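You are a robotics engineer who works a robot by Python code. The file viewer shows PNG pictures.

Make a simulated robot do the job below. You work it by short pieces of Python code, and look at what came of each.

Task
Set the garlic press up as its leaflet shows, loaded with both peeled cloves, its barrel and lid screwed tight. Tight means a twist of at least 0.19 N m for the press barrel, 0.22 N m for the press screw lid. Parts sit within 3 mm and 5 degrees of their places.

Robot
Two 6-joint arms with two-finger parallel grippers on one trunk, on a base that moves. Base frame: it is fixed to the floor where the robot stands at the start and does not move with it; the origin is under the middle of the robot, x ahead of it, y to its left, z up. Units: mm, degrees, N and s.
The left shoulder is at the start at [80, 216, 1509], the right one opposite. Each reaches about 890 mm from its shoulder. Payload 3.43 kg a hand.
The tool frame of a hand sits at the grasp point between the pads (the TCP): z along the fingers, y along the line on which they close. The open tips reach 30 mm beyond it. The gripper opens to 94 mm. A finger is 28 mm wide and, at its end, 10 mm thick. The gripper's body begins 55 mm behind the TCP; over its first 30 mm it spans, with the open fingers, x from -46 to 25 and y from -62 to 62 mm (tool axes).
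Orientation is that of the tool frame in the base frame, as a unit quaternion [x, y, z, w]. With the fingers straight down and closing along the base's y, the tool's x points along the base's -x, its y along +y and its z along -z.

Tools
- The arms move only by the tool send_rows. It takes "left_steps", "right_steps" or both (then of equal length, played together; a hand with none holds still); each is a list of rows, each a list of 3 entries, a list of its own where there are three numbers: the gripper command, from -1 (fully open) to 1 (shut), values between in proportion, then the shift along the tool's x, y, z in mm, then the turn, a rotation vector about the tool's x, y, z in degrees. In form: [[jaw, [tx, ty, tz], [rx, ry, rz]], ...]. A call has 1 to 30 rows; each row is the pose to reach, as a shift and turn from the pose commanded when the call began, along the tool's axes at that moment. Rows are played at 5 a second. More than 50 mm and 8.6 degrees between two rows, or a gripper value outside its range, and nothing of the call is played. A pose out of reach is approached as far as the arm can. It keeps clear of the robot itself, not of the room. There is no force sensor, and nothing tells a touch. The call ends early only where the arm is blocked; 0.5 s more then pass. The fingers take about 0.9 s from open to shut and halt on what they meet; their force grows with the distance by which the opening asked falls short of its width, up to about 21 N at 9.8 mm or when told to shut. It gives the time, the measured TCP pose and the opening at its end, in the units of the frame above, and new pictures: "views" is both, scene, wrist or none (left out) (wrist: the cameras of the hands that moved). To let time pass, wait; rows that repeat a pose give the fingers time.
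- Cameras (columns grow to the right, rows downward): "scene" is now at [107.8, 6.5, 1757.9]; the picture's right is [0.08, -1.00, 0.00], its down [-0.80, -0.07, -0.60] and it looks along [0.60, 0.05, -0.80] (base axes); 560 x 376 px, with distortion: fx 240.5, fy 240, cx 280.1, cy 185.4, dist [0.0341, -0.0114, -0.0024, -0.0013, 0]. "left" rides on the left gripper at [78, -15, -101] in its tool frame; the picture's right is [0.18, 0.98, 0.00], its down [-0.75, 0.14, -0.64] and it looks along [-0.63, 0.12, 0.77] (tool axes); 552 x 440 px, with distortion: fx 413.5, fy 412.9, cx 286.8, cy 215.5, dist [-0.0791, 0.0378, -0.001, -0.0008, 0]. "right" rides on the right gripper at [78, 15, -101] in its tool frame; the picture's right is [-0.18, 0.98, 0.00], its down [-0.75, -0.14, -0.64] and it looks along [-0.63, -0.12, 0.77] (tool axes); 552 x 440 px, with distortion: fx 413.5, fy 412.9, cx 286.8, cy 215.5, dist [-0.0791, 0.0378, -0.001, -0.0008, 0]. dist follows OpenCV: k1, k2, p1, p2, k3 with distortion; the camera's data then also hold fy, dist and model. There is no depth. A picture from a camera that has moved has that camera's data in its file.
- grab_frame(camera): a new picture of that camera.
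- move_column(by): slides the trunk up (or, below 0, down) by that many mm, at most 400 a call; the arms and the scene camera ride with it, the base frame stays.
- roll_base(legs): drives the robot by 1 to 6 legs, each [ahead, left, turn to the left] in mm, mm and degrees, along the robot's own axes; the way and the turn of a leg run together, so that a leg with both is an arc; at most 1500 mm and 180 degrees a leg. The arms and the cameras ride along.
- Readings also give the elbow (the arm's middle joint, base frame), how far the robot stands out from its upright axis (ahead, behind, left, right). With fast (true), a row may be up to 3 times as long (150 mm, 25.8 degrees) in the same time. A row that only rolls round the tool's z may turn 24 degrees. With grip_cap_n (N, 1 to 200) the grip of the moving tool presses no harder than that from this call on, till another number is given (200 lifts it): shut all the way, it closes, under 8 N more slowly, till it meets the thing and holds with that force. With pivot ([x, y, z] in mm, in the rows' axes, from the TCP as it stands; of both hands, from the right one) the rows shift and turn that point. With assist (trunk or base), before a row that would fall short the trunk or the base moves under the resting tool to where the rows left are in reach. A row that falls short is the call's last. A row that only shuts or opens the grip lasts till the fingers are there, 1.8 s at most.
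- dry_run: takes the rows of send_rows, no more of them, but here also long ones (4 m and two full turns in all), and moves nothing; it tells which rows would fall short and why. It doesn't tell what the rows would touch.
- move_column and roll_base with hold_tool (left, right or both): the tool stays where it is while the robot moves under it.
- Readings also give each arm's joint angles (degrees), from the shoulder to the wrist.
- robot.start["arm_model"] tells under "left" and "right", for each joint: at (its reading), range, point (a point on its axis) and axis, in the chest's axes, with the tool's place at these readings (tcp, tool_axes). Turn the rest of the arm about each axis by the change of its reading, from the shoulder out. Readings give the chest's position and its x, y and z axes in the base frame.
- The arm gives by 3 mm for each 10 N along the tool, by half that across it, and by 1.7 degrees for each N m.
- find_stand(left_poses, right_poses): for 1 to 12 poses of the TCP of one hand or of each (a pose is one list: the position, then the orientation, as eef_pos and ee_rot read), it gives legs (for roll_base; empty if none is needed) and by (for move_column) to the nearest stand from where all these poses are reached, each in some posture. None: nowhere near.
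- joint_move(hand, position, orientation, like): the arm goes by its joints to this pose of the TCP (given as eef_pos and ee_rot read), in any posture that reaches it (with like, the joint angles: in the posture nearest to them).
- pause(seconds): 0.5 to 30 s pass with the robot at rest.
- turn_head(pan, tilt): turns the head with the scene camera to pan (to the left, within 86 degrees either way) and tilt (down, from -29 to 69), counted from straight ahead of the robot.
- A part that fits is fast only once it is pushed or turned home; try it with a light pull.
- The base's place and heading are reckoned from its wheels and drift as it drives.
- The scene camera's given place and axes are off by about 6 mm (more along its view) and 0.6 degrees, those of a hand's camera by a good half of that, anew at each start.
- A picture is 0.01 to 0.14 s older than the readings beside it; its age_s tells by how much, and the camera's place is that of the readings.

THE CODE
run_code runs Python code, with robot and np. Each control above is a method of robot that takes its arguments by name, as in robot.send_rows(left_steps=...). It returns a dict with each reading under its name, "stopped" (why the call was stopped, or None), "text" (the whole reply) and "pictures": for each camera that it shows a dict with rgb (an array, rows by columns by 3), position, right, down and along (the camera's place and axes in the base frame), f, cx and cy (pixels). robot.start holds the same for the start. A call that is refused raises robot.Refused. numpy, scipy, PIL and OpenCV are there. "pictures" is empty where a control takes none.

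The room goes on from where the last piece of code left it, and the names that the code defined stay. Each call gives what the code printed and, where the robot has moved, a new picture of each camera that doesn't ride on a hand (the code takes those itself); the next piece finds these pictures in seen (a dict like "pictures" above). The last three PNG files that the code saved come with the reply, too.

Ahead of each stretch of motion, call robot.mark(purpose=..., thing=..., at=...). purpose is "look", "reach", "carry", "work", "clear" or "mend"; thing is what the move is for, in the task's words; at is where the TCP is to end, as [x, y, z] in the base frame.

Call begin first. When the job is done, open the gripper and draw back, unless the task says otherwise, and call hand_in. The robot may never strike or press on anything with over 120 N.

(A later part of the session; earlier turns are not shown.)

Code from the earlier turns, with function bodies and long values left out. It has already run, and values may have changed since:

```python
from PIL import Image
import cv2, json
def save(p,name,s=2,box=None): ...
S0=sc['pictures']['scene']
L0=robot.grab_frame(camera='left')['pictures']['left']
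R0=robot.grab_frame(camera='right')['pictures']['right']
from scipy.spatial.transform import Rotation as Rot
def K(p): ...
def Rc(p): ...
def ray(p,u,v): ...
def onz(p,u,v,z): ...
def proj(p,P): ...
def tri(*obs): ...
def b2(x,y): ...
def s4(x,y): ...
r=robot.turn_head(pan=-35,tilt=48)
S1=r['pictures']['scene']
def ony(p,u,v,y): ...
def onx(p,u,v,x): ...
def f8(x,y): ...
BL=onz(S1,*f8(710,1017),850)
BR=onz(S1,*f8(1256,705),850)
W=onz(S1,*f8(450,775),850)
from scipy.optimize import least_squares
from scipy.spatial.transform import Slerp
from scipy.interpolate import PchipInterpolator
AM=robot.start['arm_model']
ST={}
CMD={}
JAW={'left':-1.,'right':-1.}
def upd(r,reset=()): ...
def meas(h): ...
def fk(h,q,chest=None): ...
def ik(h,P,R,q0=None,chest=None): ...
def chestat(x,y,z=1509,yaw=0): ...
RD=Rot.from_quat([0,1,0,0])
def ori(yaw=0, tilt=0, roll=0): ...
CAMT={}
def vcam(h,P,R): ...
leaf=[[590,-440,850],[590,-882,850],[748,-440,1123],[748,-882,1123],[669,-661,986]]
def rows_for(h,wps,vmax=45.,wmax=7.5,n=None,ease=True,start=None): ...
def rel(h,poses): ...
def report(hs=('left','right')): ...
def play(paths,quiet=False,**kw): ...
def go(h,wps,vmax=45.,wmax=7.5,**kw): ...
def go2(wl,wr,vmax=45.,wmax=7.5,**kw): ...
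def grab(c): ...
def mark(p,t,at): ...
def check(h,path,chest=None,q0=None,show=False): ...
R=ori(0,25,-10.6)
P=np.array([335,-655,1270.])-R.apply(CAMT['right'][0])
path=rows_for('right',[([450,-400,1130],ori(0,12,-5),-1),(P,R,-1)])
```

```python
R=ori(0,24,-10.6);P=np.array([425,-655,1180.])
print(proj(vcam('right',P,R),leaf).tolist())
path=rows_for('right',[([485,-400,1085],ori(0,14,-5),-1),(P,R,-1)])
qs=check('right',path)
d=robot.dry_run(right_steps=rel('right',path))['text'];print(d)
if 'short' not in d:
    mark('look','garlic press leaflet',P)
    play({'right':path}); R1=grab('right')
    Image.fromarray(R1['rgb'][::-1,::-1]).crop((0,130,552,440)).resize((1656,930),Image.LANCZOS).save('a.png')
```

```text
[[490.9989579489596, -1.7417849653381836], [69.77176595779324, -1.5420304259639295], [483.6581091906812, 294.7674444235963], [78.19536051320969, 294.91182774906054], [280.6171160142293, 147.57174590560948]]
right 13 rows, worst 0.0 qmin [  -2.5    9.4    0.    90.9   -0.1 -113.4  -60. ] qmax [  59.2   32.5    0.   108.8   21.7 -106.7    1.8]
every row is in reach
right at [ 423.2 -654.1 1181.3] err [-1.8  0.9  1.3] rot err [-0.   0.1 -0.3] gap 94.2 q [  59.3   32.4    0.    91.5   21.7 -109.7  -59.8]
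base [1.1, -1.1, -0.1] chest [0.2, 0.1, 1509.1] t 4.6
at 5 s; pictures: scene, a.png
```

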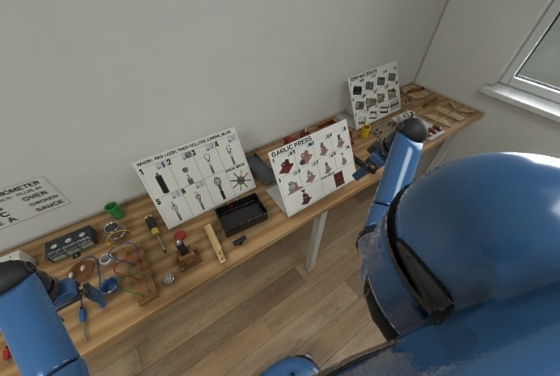

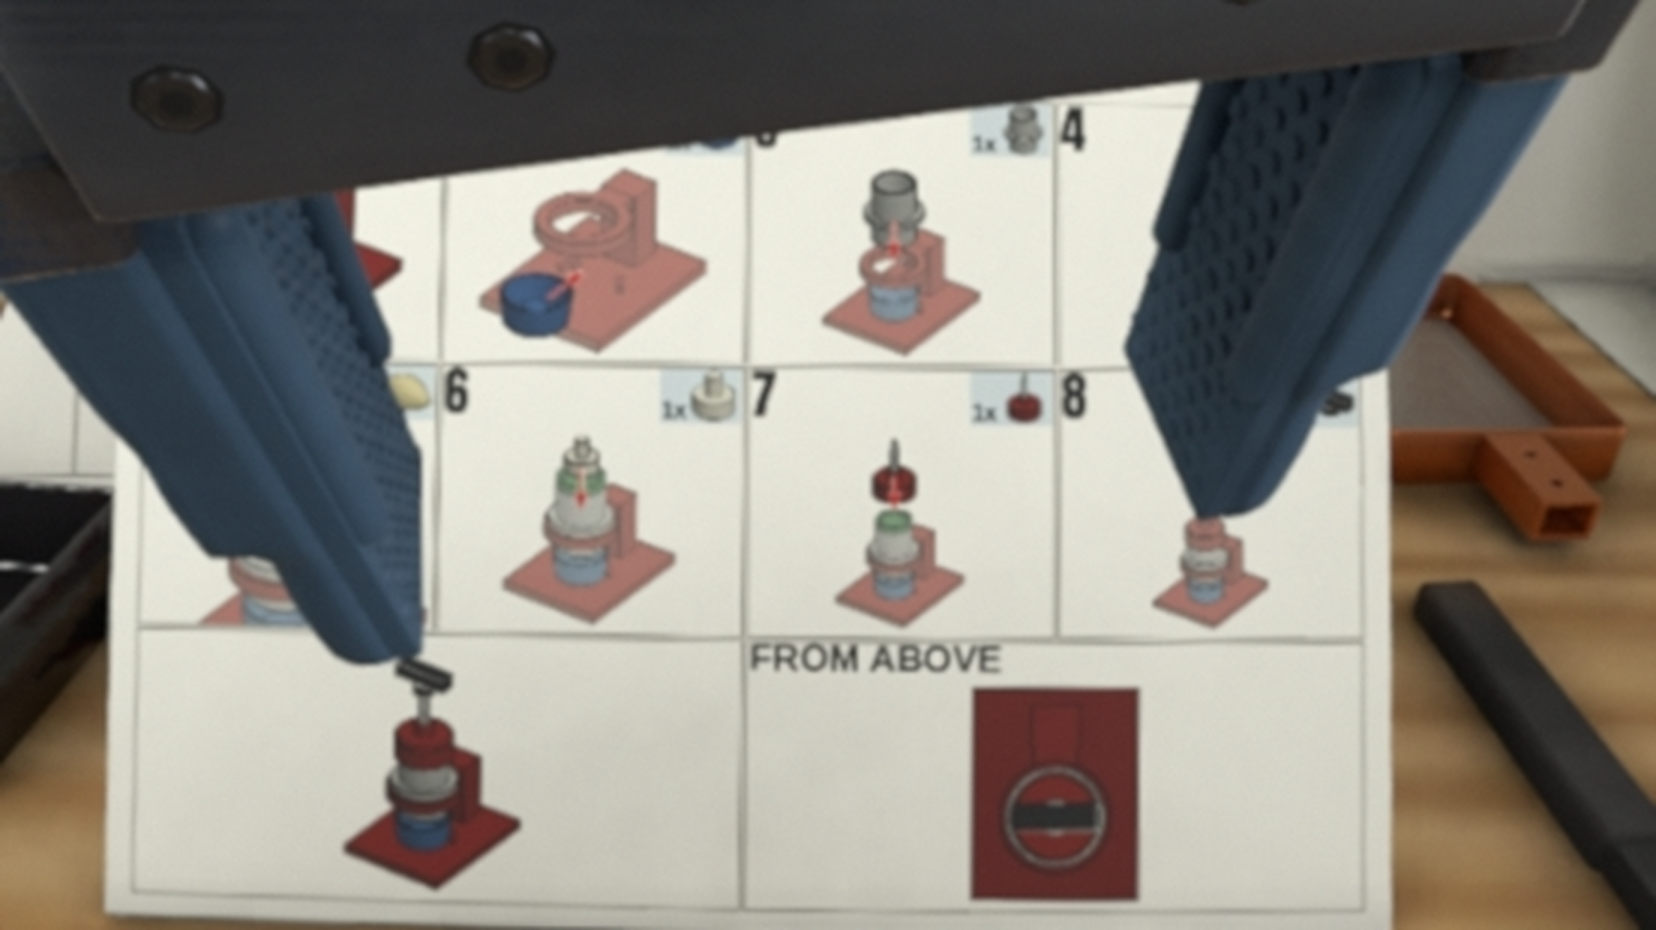

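```python
F=R1['rgb'][::-1,::-1]
save(F,'a.png',8,(145,155,355,340))
save(F,'b.png',10,(105,340,190,432))
save(F,'c.png',10,(310,350,400,435))
S2=seen['scene']
```

```text
at 5 s; pictures: a.png, b.png, c.png
```

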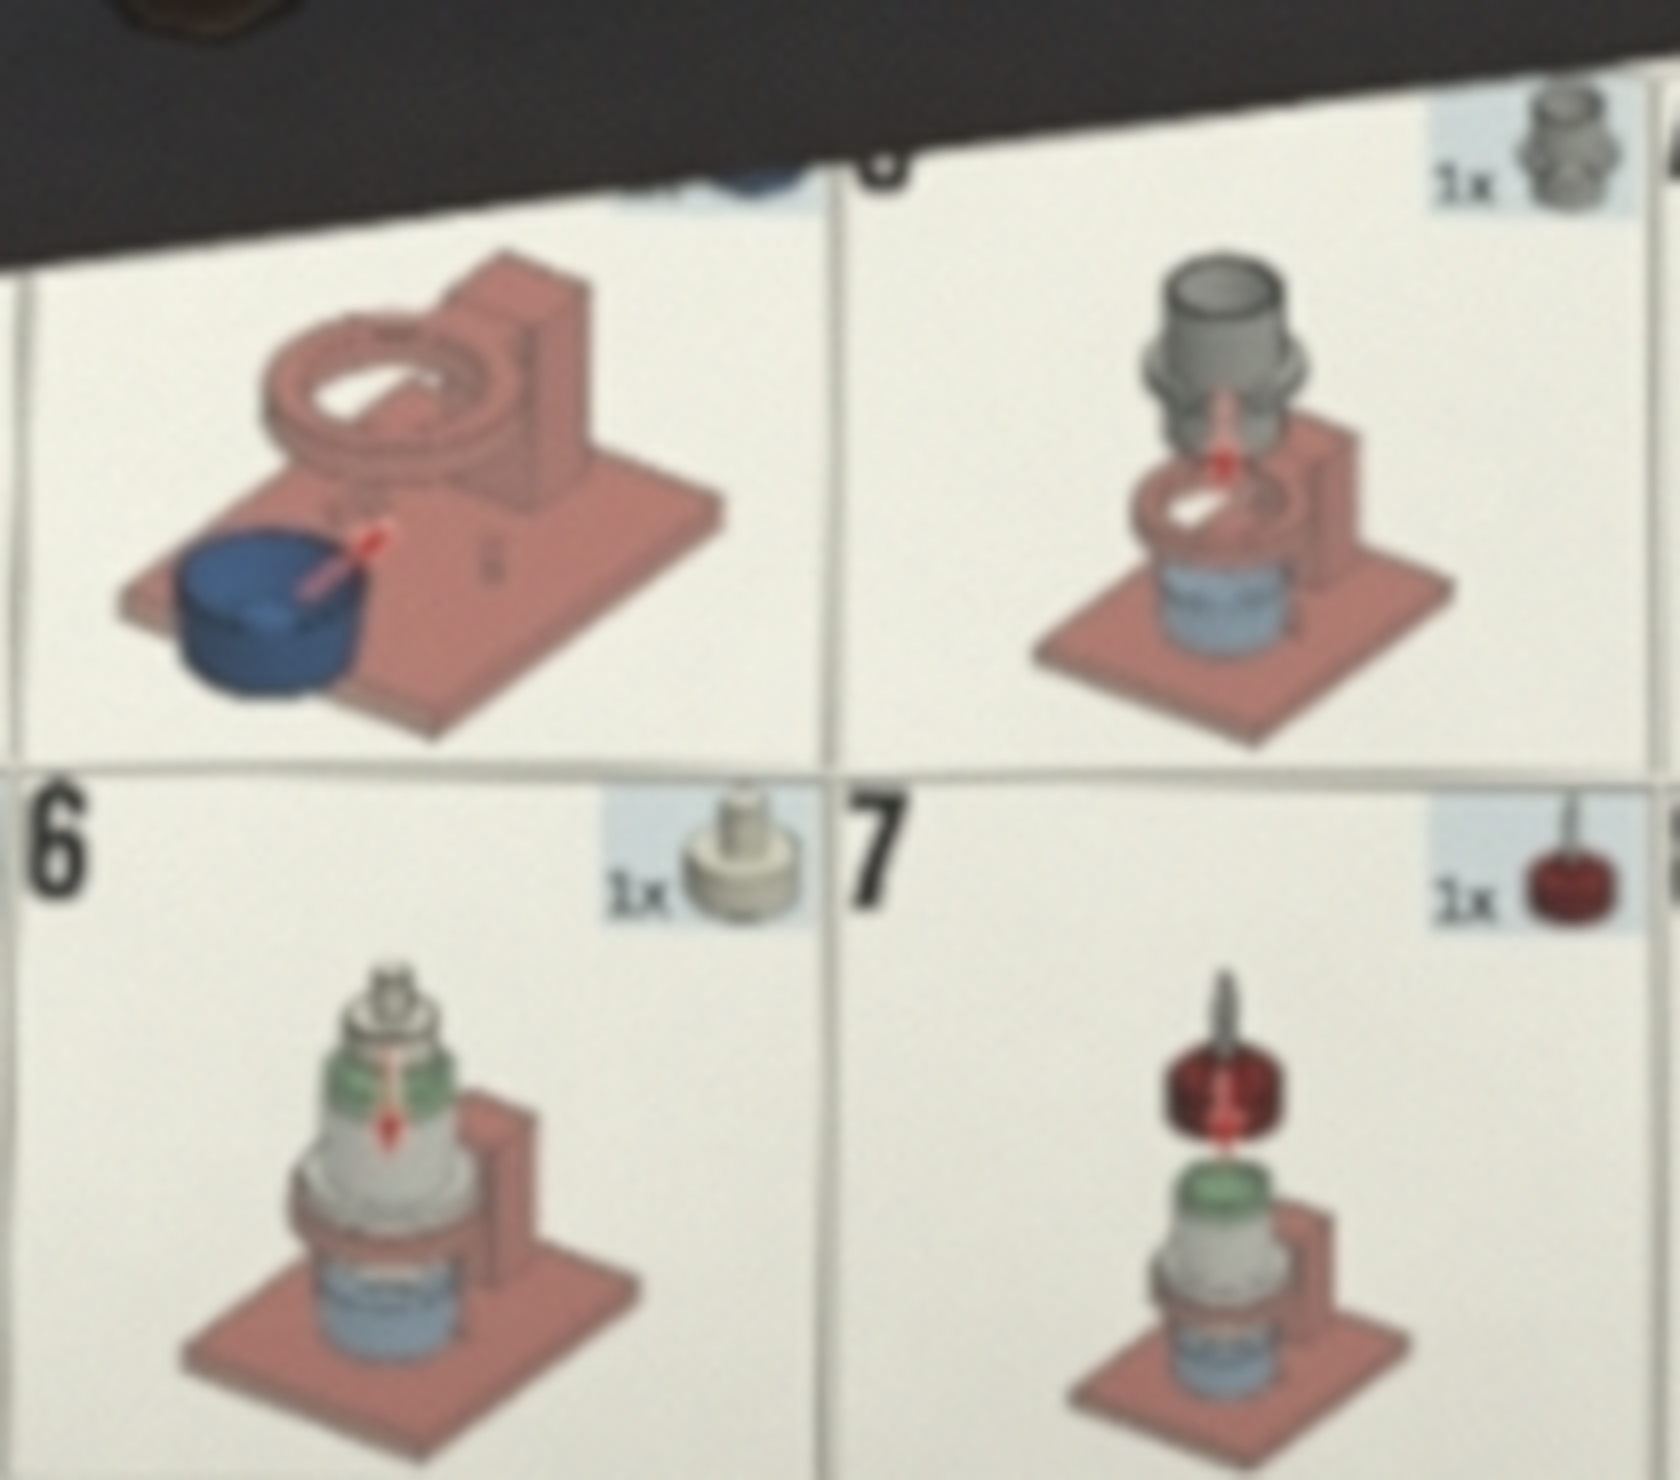

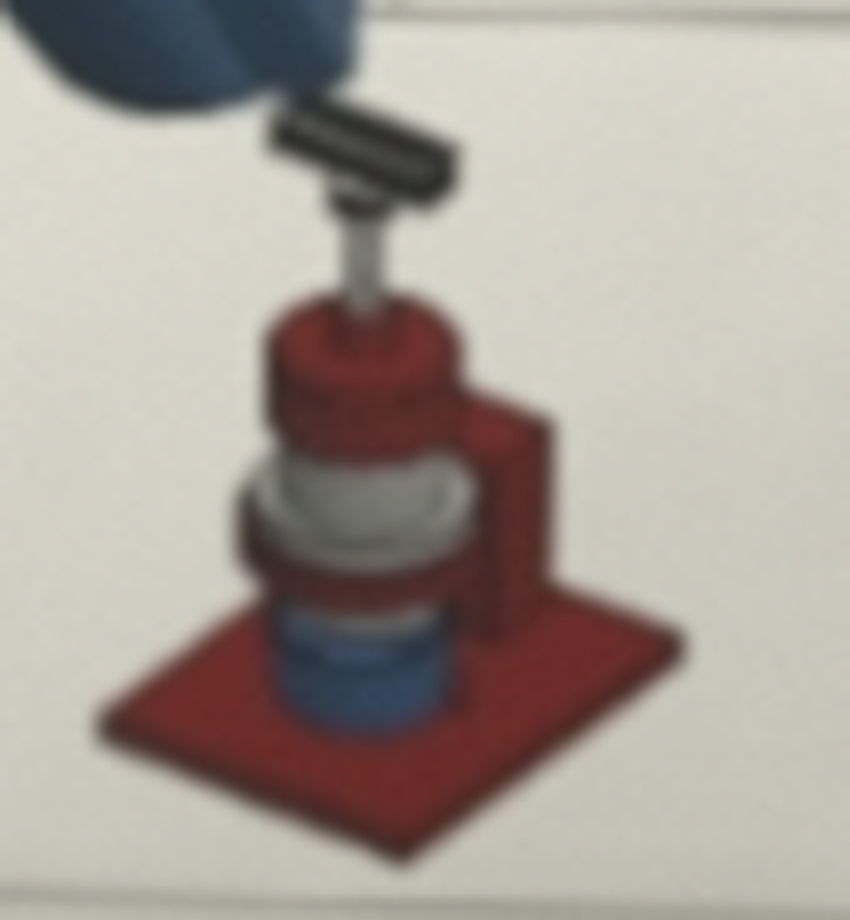

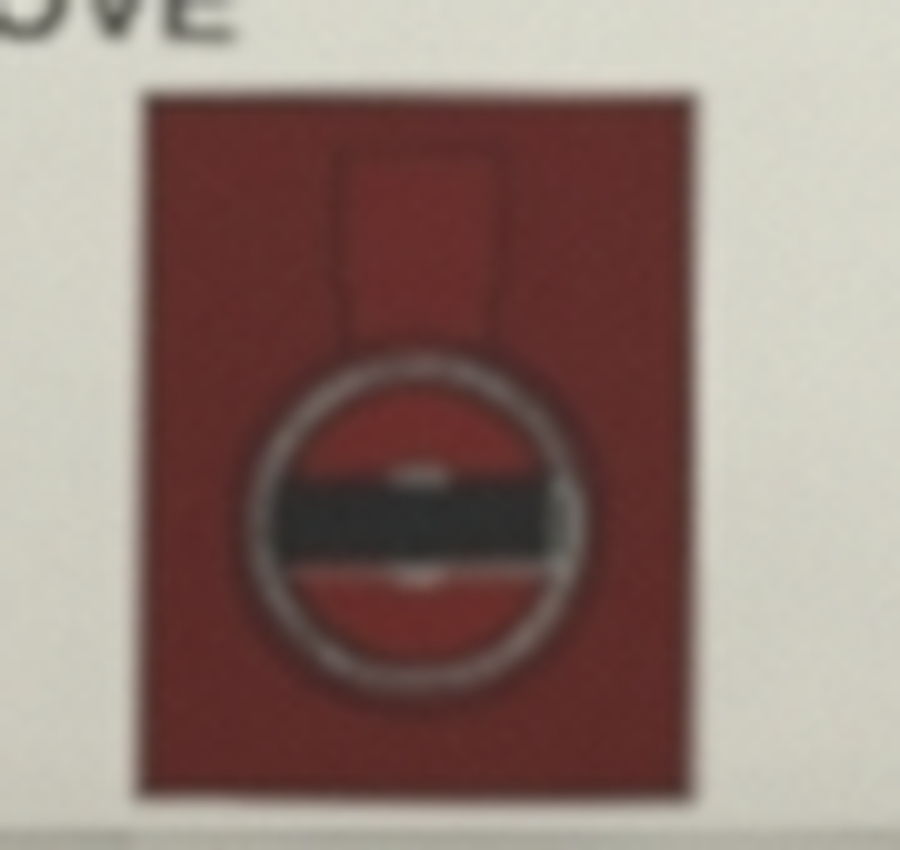

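```python
def b9(x,y): return (130+x/9-.5,125+y/9-.5)
# heights of what the left hand rides over
for n,(a,b) in dict(green=((1095,815),(1085,615)),red=((1120,695),(1100,508)),blue=((1140,578),(1120,390)),yellow=((1160,470),(1140,295)),whisk=((1460,760),(1468,605))).items():
    B=onz(S0,*b9(*a),865); print(n,B,onx(S0,*b9(*b),B[0]))
def roll(legs,**kw):
    r=robot.roll_base(legs=[[float(x) for x in l] for l in legs],**kw); upd(r,('left','right')); print('stopped',r['stopped']); report(); return r
ch=chestat(250,0)
for P,R in [([850,-600,1175],ori(-45,6,-10)),([860,-610,1175],ori(-40,4,-10))]:
    P=np.array(P,float);print(ik('right',P,R,chest=ch)); print(proj(vcam('right',P,R),[[950,-720,900],[1000,-860,880],[800,-700,850],[850,-900,850],[1050,-600,850]]).tolist())
```

```text
green [608.9 171.7 865. ] [ 608.9  159.8 1030.6]
red [676.8 170.  865. ] [ 676.8  165.6 1014.8]
blue [748.3 170.4 865. ] [ 748.3  167.8 1011. ]
yellow [819.6 169.9 865. ] [819.6 169.8 998.7]
whisk [653.5   1.7 865. ] [653.5   3.2 993.6]
(array([  36.2,   52.9,    0. ,   54.3,   -0.9, -101.3,   -1.4]), 5.103851157970116e-13)
[[274.04852046961446, 126.1660698481757], [229.17327019047542, 205.15884195150406], [173.1487509202326, -10.20398448163769], [117.13203908464058, 144.60446848645495], [414.49997492586584, 89.3777295068483]]
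(array([ 36.6,  58.4,   0. ,  43.3,  -0.2, -97.8,  -6.6]), 4.202655451700363e-13)
[[261.75992313362985, 123.78230600714839], [208.87806434850447, 203.93001153830397], [168.87178366432067, -23.965216104462172], [96.70347456935758, 132.98330088046748], [403.6113191383042, 98.86949006690496]]
at 5 s; pictures: none, as the robot has not moved
```

```python
mark('look','garlic press stand',[673,-654,1181])
r=roll([[250,0,0]])
S3=r['pictures']['scene']; L3=grab('left'); R3=grab('right')
save(S3,'a.png',3); 
def saveW(p,name,s=3,box=(0,130,552,440)):
    save(p['rgb'][::-1,::-1],name,s,box)
def w(x,y,s=3,box=(0,130)): return (551-(box[0]+x/s-.5),439-(box[1]+y/s-.5))
saveW(L3,'b.png');saveW(R3,'c.png')
```

```text
stopped None
left at [ 824.1  279.9 1056. ] err [0. 0. 0.] rot err [0. 0. 0.] gap 94.2 q [   7.8   24.4    0.    84.1    0.  -108.6   -7.8]
right at [ 673.8 -656.2 1181.4] err [0. 0. 0.] rot err [0. 0. 0.] gap 94.2 q [  59.2   32.4    0.    91.5   21.6 -109.6  -59.8]
base [251.7, -2.7, -0.4] chest [251.8, -1.4, 1507.1] t 7.7
at 8 s; pictures: scene, a.png, b.png, c.png
```

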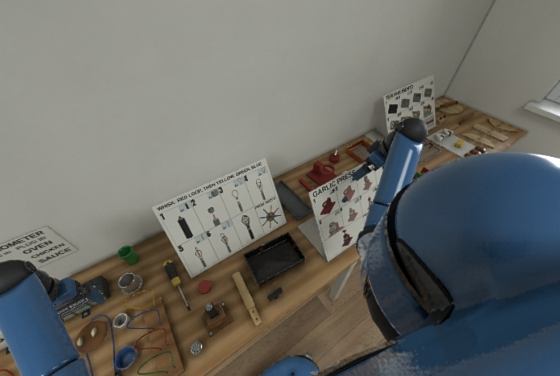

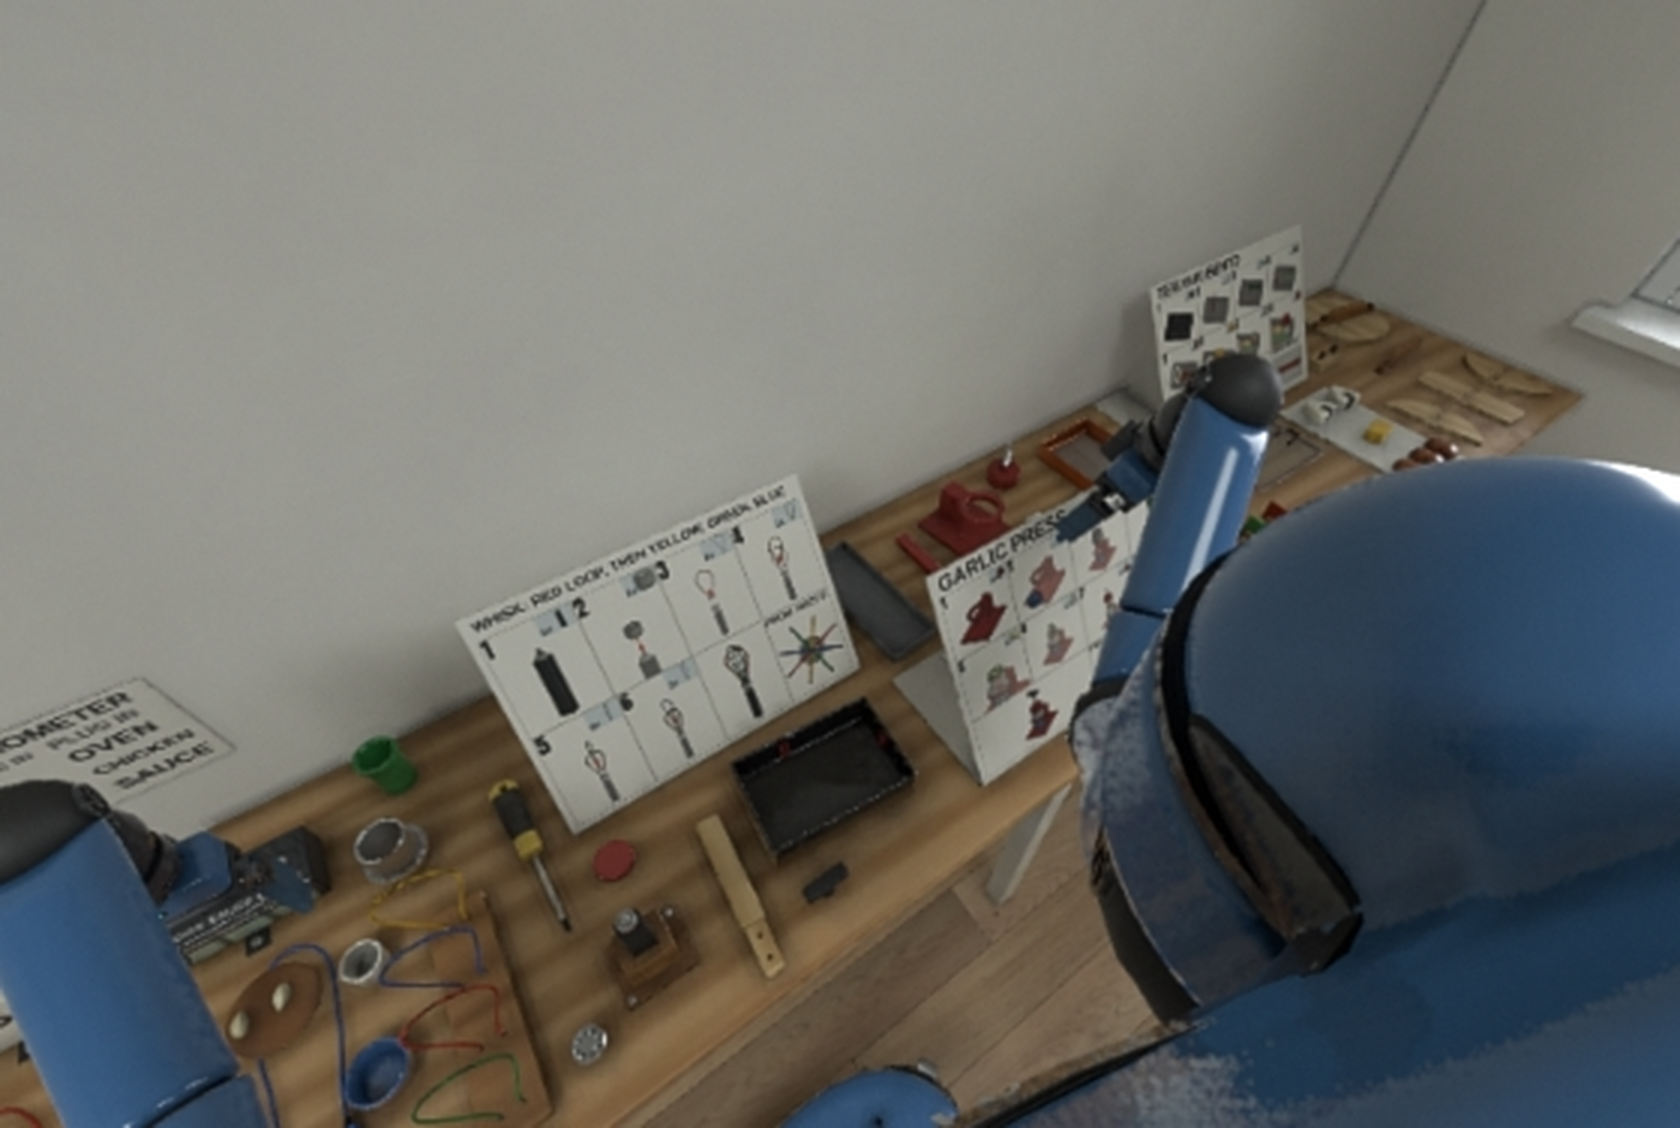

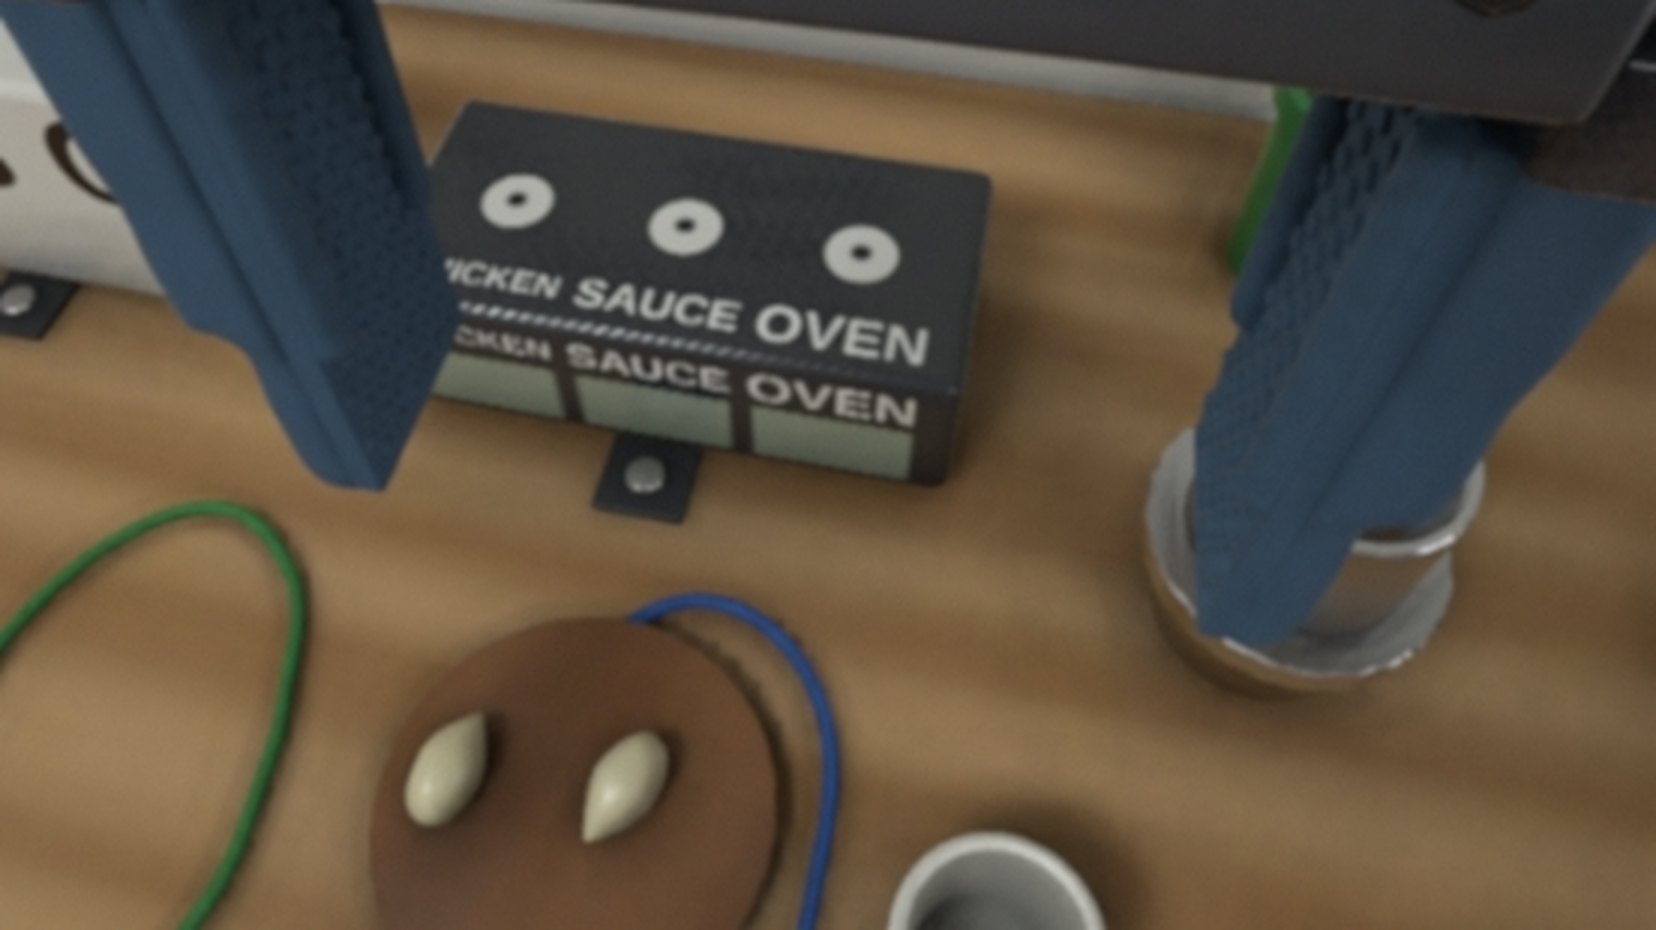

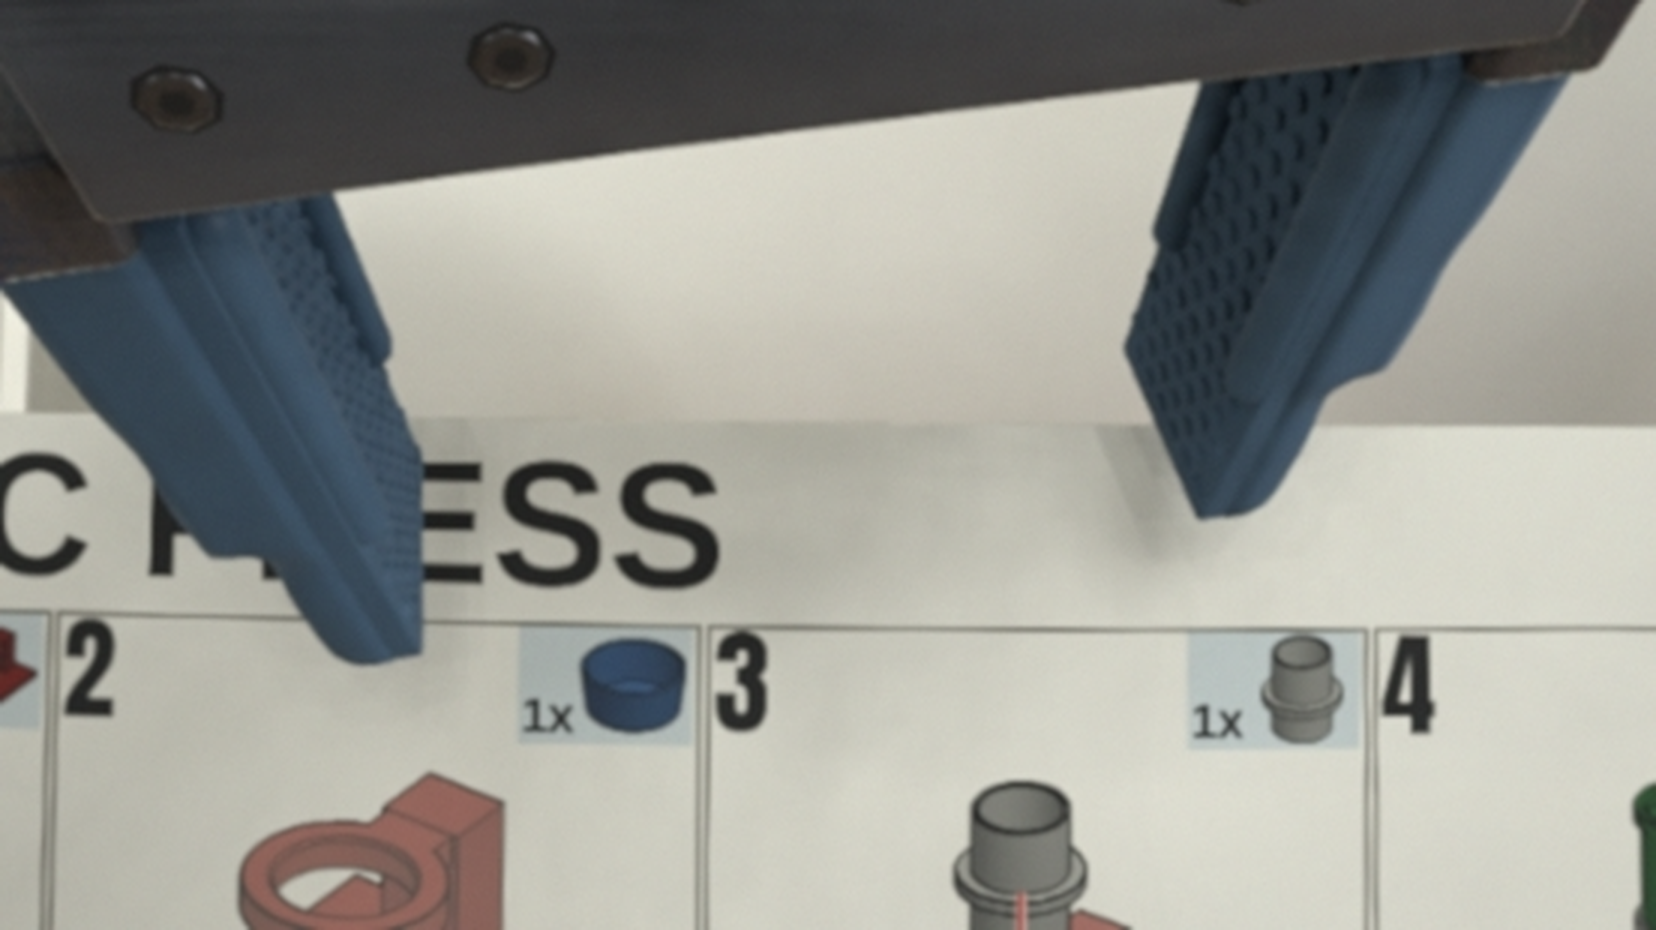

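```python
print('top edge',onx(R3,*w(828,421),748), tri((S1,*f8(543,503)),(S3,926/3-.5,577/3-.5)), tri((S1,*f8(710,1017)),(S3,982/3-.5,785/3-.5),(R1,*w(104,912))))
R=ori(-40,5,-10);P=np.array([855,-625,1185.])
path=rows_for('right',[([760,-640,1205],ori(-20,15,-10),-1),(P,R,-1)])
check('right',path)
d=robot.dry_run(right_steps=rel('right',path))['text'];print(d)
if 'short' not in d:
    mark('look','garlic press stand',P)
    play({'right':path}); R4=grab('right'); saveW(R4,'a.png')
```

```text
top edge [ 748.  -663.4 1120.5] (array([ 723.3, -424.6, 1151. ]), [1.9, 1.9]) (array([ 575.5, -426. ,  881.1]), [1.2, 1.1, 1.5])
right 7 rows, worst 0.0 qmin [  37.6   33.8    0.    44.9   -0.2 -110.4  -54.7] qmax [ 56.8  58.6   0.   91.   18.9 -98.6  -7.9]
every row is in reach
right at [ 855.9 -625.  1183.1] err [ 0.9  0.  -1.9] rot err [ 0.2  0.  -0.2] gap 94.2 q [ 37.8  58.9   0.   44.1   0.  -98.1  -7.8]
base [251.8, -2.7, -0.4] chest [252.9, -2.2, 1508.4] t 9.6
at 10 s; pictures: scene, a.png
```

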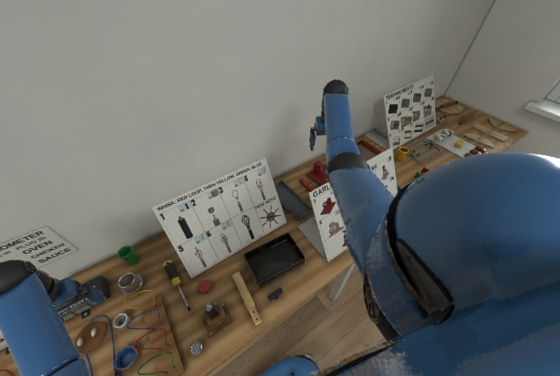

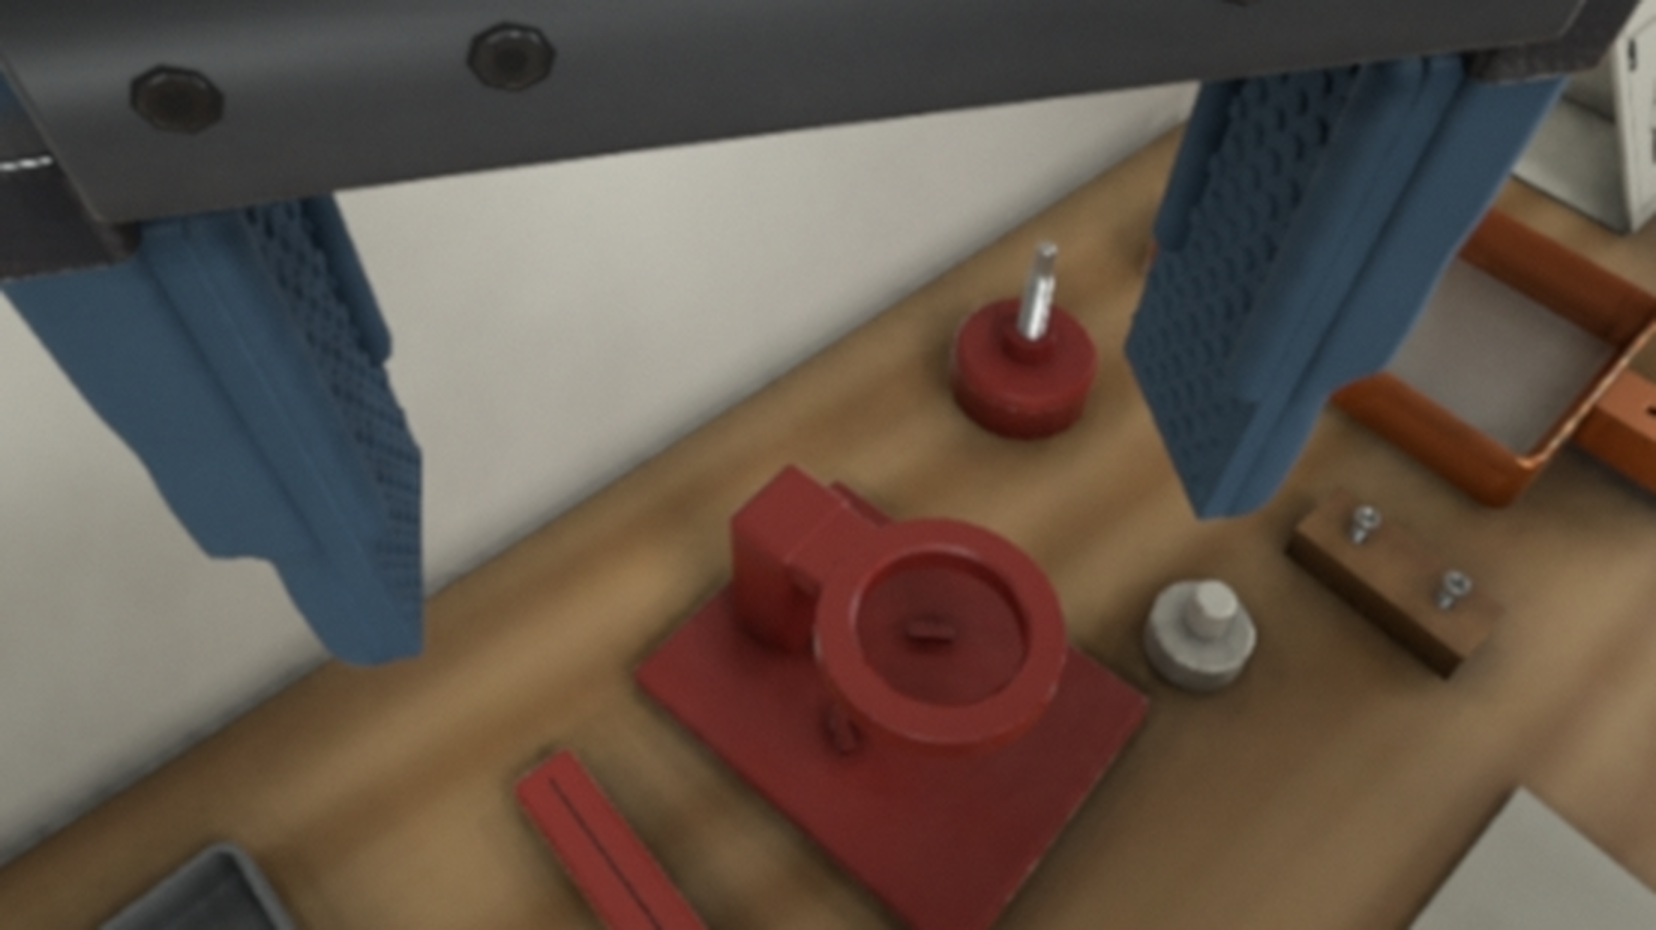

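```python
from scipy.ndimage import map_coordinates, gaussian_filter
def circ(c,r,a=None,n=72,ax=None):
    a=np.radians(np.linspace(0,360,n,endpoint=False) if a is None else np.asarray(a,float))
    q=np.c_[r*np.cos(a),r*np.sin(a),0*a]
    if ax is not None: q=ax.apply(q)
    return q+np.array(c,float)
def view(p,name,box=None,s=5,curves=(),pts=(),flip=True,gain=1.,grid=True):
    """box in flipped-picture pixels; draws 3D curves; grid labels are flipped-picture pixels"""
    im=p['rgb'];H,W=im.shape[:2]
    if flip: im=im[::-1,::-1]
    if gain!=1: im=(255*(im/255.)**(1/gain)).astype(np.uint8)
    box=box or (0,130,552,440)
    im=np.array(Image.fromarray(np.ascontiguousarray(im)).crop(box).resize((int((box[2]-box[0])*s),int((box[3]-box[1])*s)),Image.BICUBIC))
    def T(uv):
        uv=np.array(uv,float)
        if flip: uv=np.array([W-1,H-1])-uv
        return (uv-np.array(box[:2])+.5)*s-.5
    cols=[(0,255,0),(255,255,0),(0,255,255),(255,0,255),(255,128,0),(255,255,255)]
    for i,c in enumerate(curves):
        for x in T(proj(p,c)):
            if np.all(np.abs(x)<1e4): cv2.circle(im,tuple(int(round(v)) for v in x),1,cols[i%6],-1)
    for x in pts: cv2.drawMarker(im,tuple(int(round(v)) for v in T(x)),(255,255,0),cv2.MARKER_CROSS,8)
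    if grid:
        st=10 if s>=5 else 20 if s>=3 else 50
        for x in range(-(-box[0]//st)*st,box[2],st):
            X=int((x-box[0]+.5)*s);cv2.line(im,(X,0),(X,6),(255,255,255));cv2.putText(im,str(x),(X-12,18),0,.38,(255,255,255))
        for y in range(-(-box[1]//st)*st,box[3],st):
            Y=int((y-box[1]+.5)*s);cv2.line(im,(0,Y),(6,Y),(255,255,255));cv2.putText(im,str(y),(8,Y+4),0,.38,(255,255,255))
    Image.fromarray(im).save(name)
    return lambda x,y:((W-1-(box[0]+(x+.5)/s-.5),H-1-(box[1]+(y+.5)/s-.5)) if flip else (box[0]+(x+.5)/s-.5,box[1]+(y+.5)/s-.5))
def fitc(obs,x0,z=None):
    """obs: [(pic,[(u,v)..])]; level circle; x0=[cx,cy,r,z]"""
    rays=[ray(p,*q) for p,Q in obs for q in Q]
    def f(x):
        zz=x[3] if z is None else z
        return [np.linalg.norm((o+d*(zz-o[2])/d[2])[:2]-x[:2])-x[2] for o,d in rays]
    s=least_squares(f,x0); 
    if z is not None: s.x[3]=z
    return s.x,round(float(np.std(s.fun)),2)
h2=lambda x,y:(x/2-.25,y/2-.25)
print('plate',fitc([(L0,[h2(*q) for q in[(489,575),(500,550),(530,532),(572,524),(620,534),(648,555),(657,578)]]),(L3,[w(*q) for q in[(370,860),(385,770),(430,695),(500,642),(580,618),(660,628),(730,680),(772,770),(772,850),(745,920)]])],[850,350,45,855]))
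print('cup',fitc([(L0,[h2(*q) for q in[(348,570),(358,550),(392,540),(425,555),(434,578)]]),(L3,[w(*q) for q in[(890,920),(915,868),(955,840),(995,833),(1045,848),(1085,885),(1103,925)]])],[820,260,20,880]))
va=view(R4,'a.png',(200,195,440,440),6,gain=1.4)
vs=view(S3,'b.png',(285,135,375,205),14,flip=False,gain=1.3)
```

```text
plate (array([819.1, 327.8,  42.9, 883.5]), 0.71)
cup (array([804.1, 238.8,  20.2, 901.9]), 0.79)
at 10 s; pictures: a.png, b.png
```

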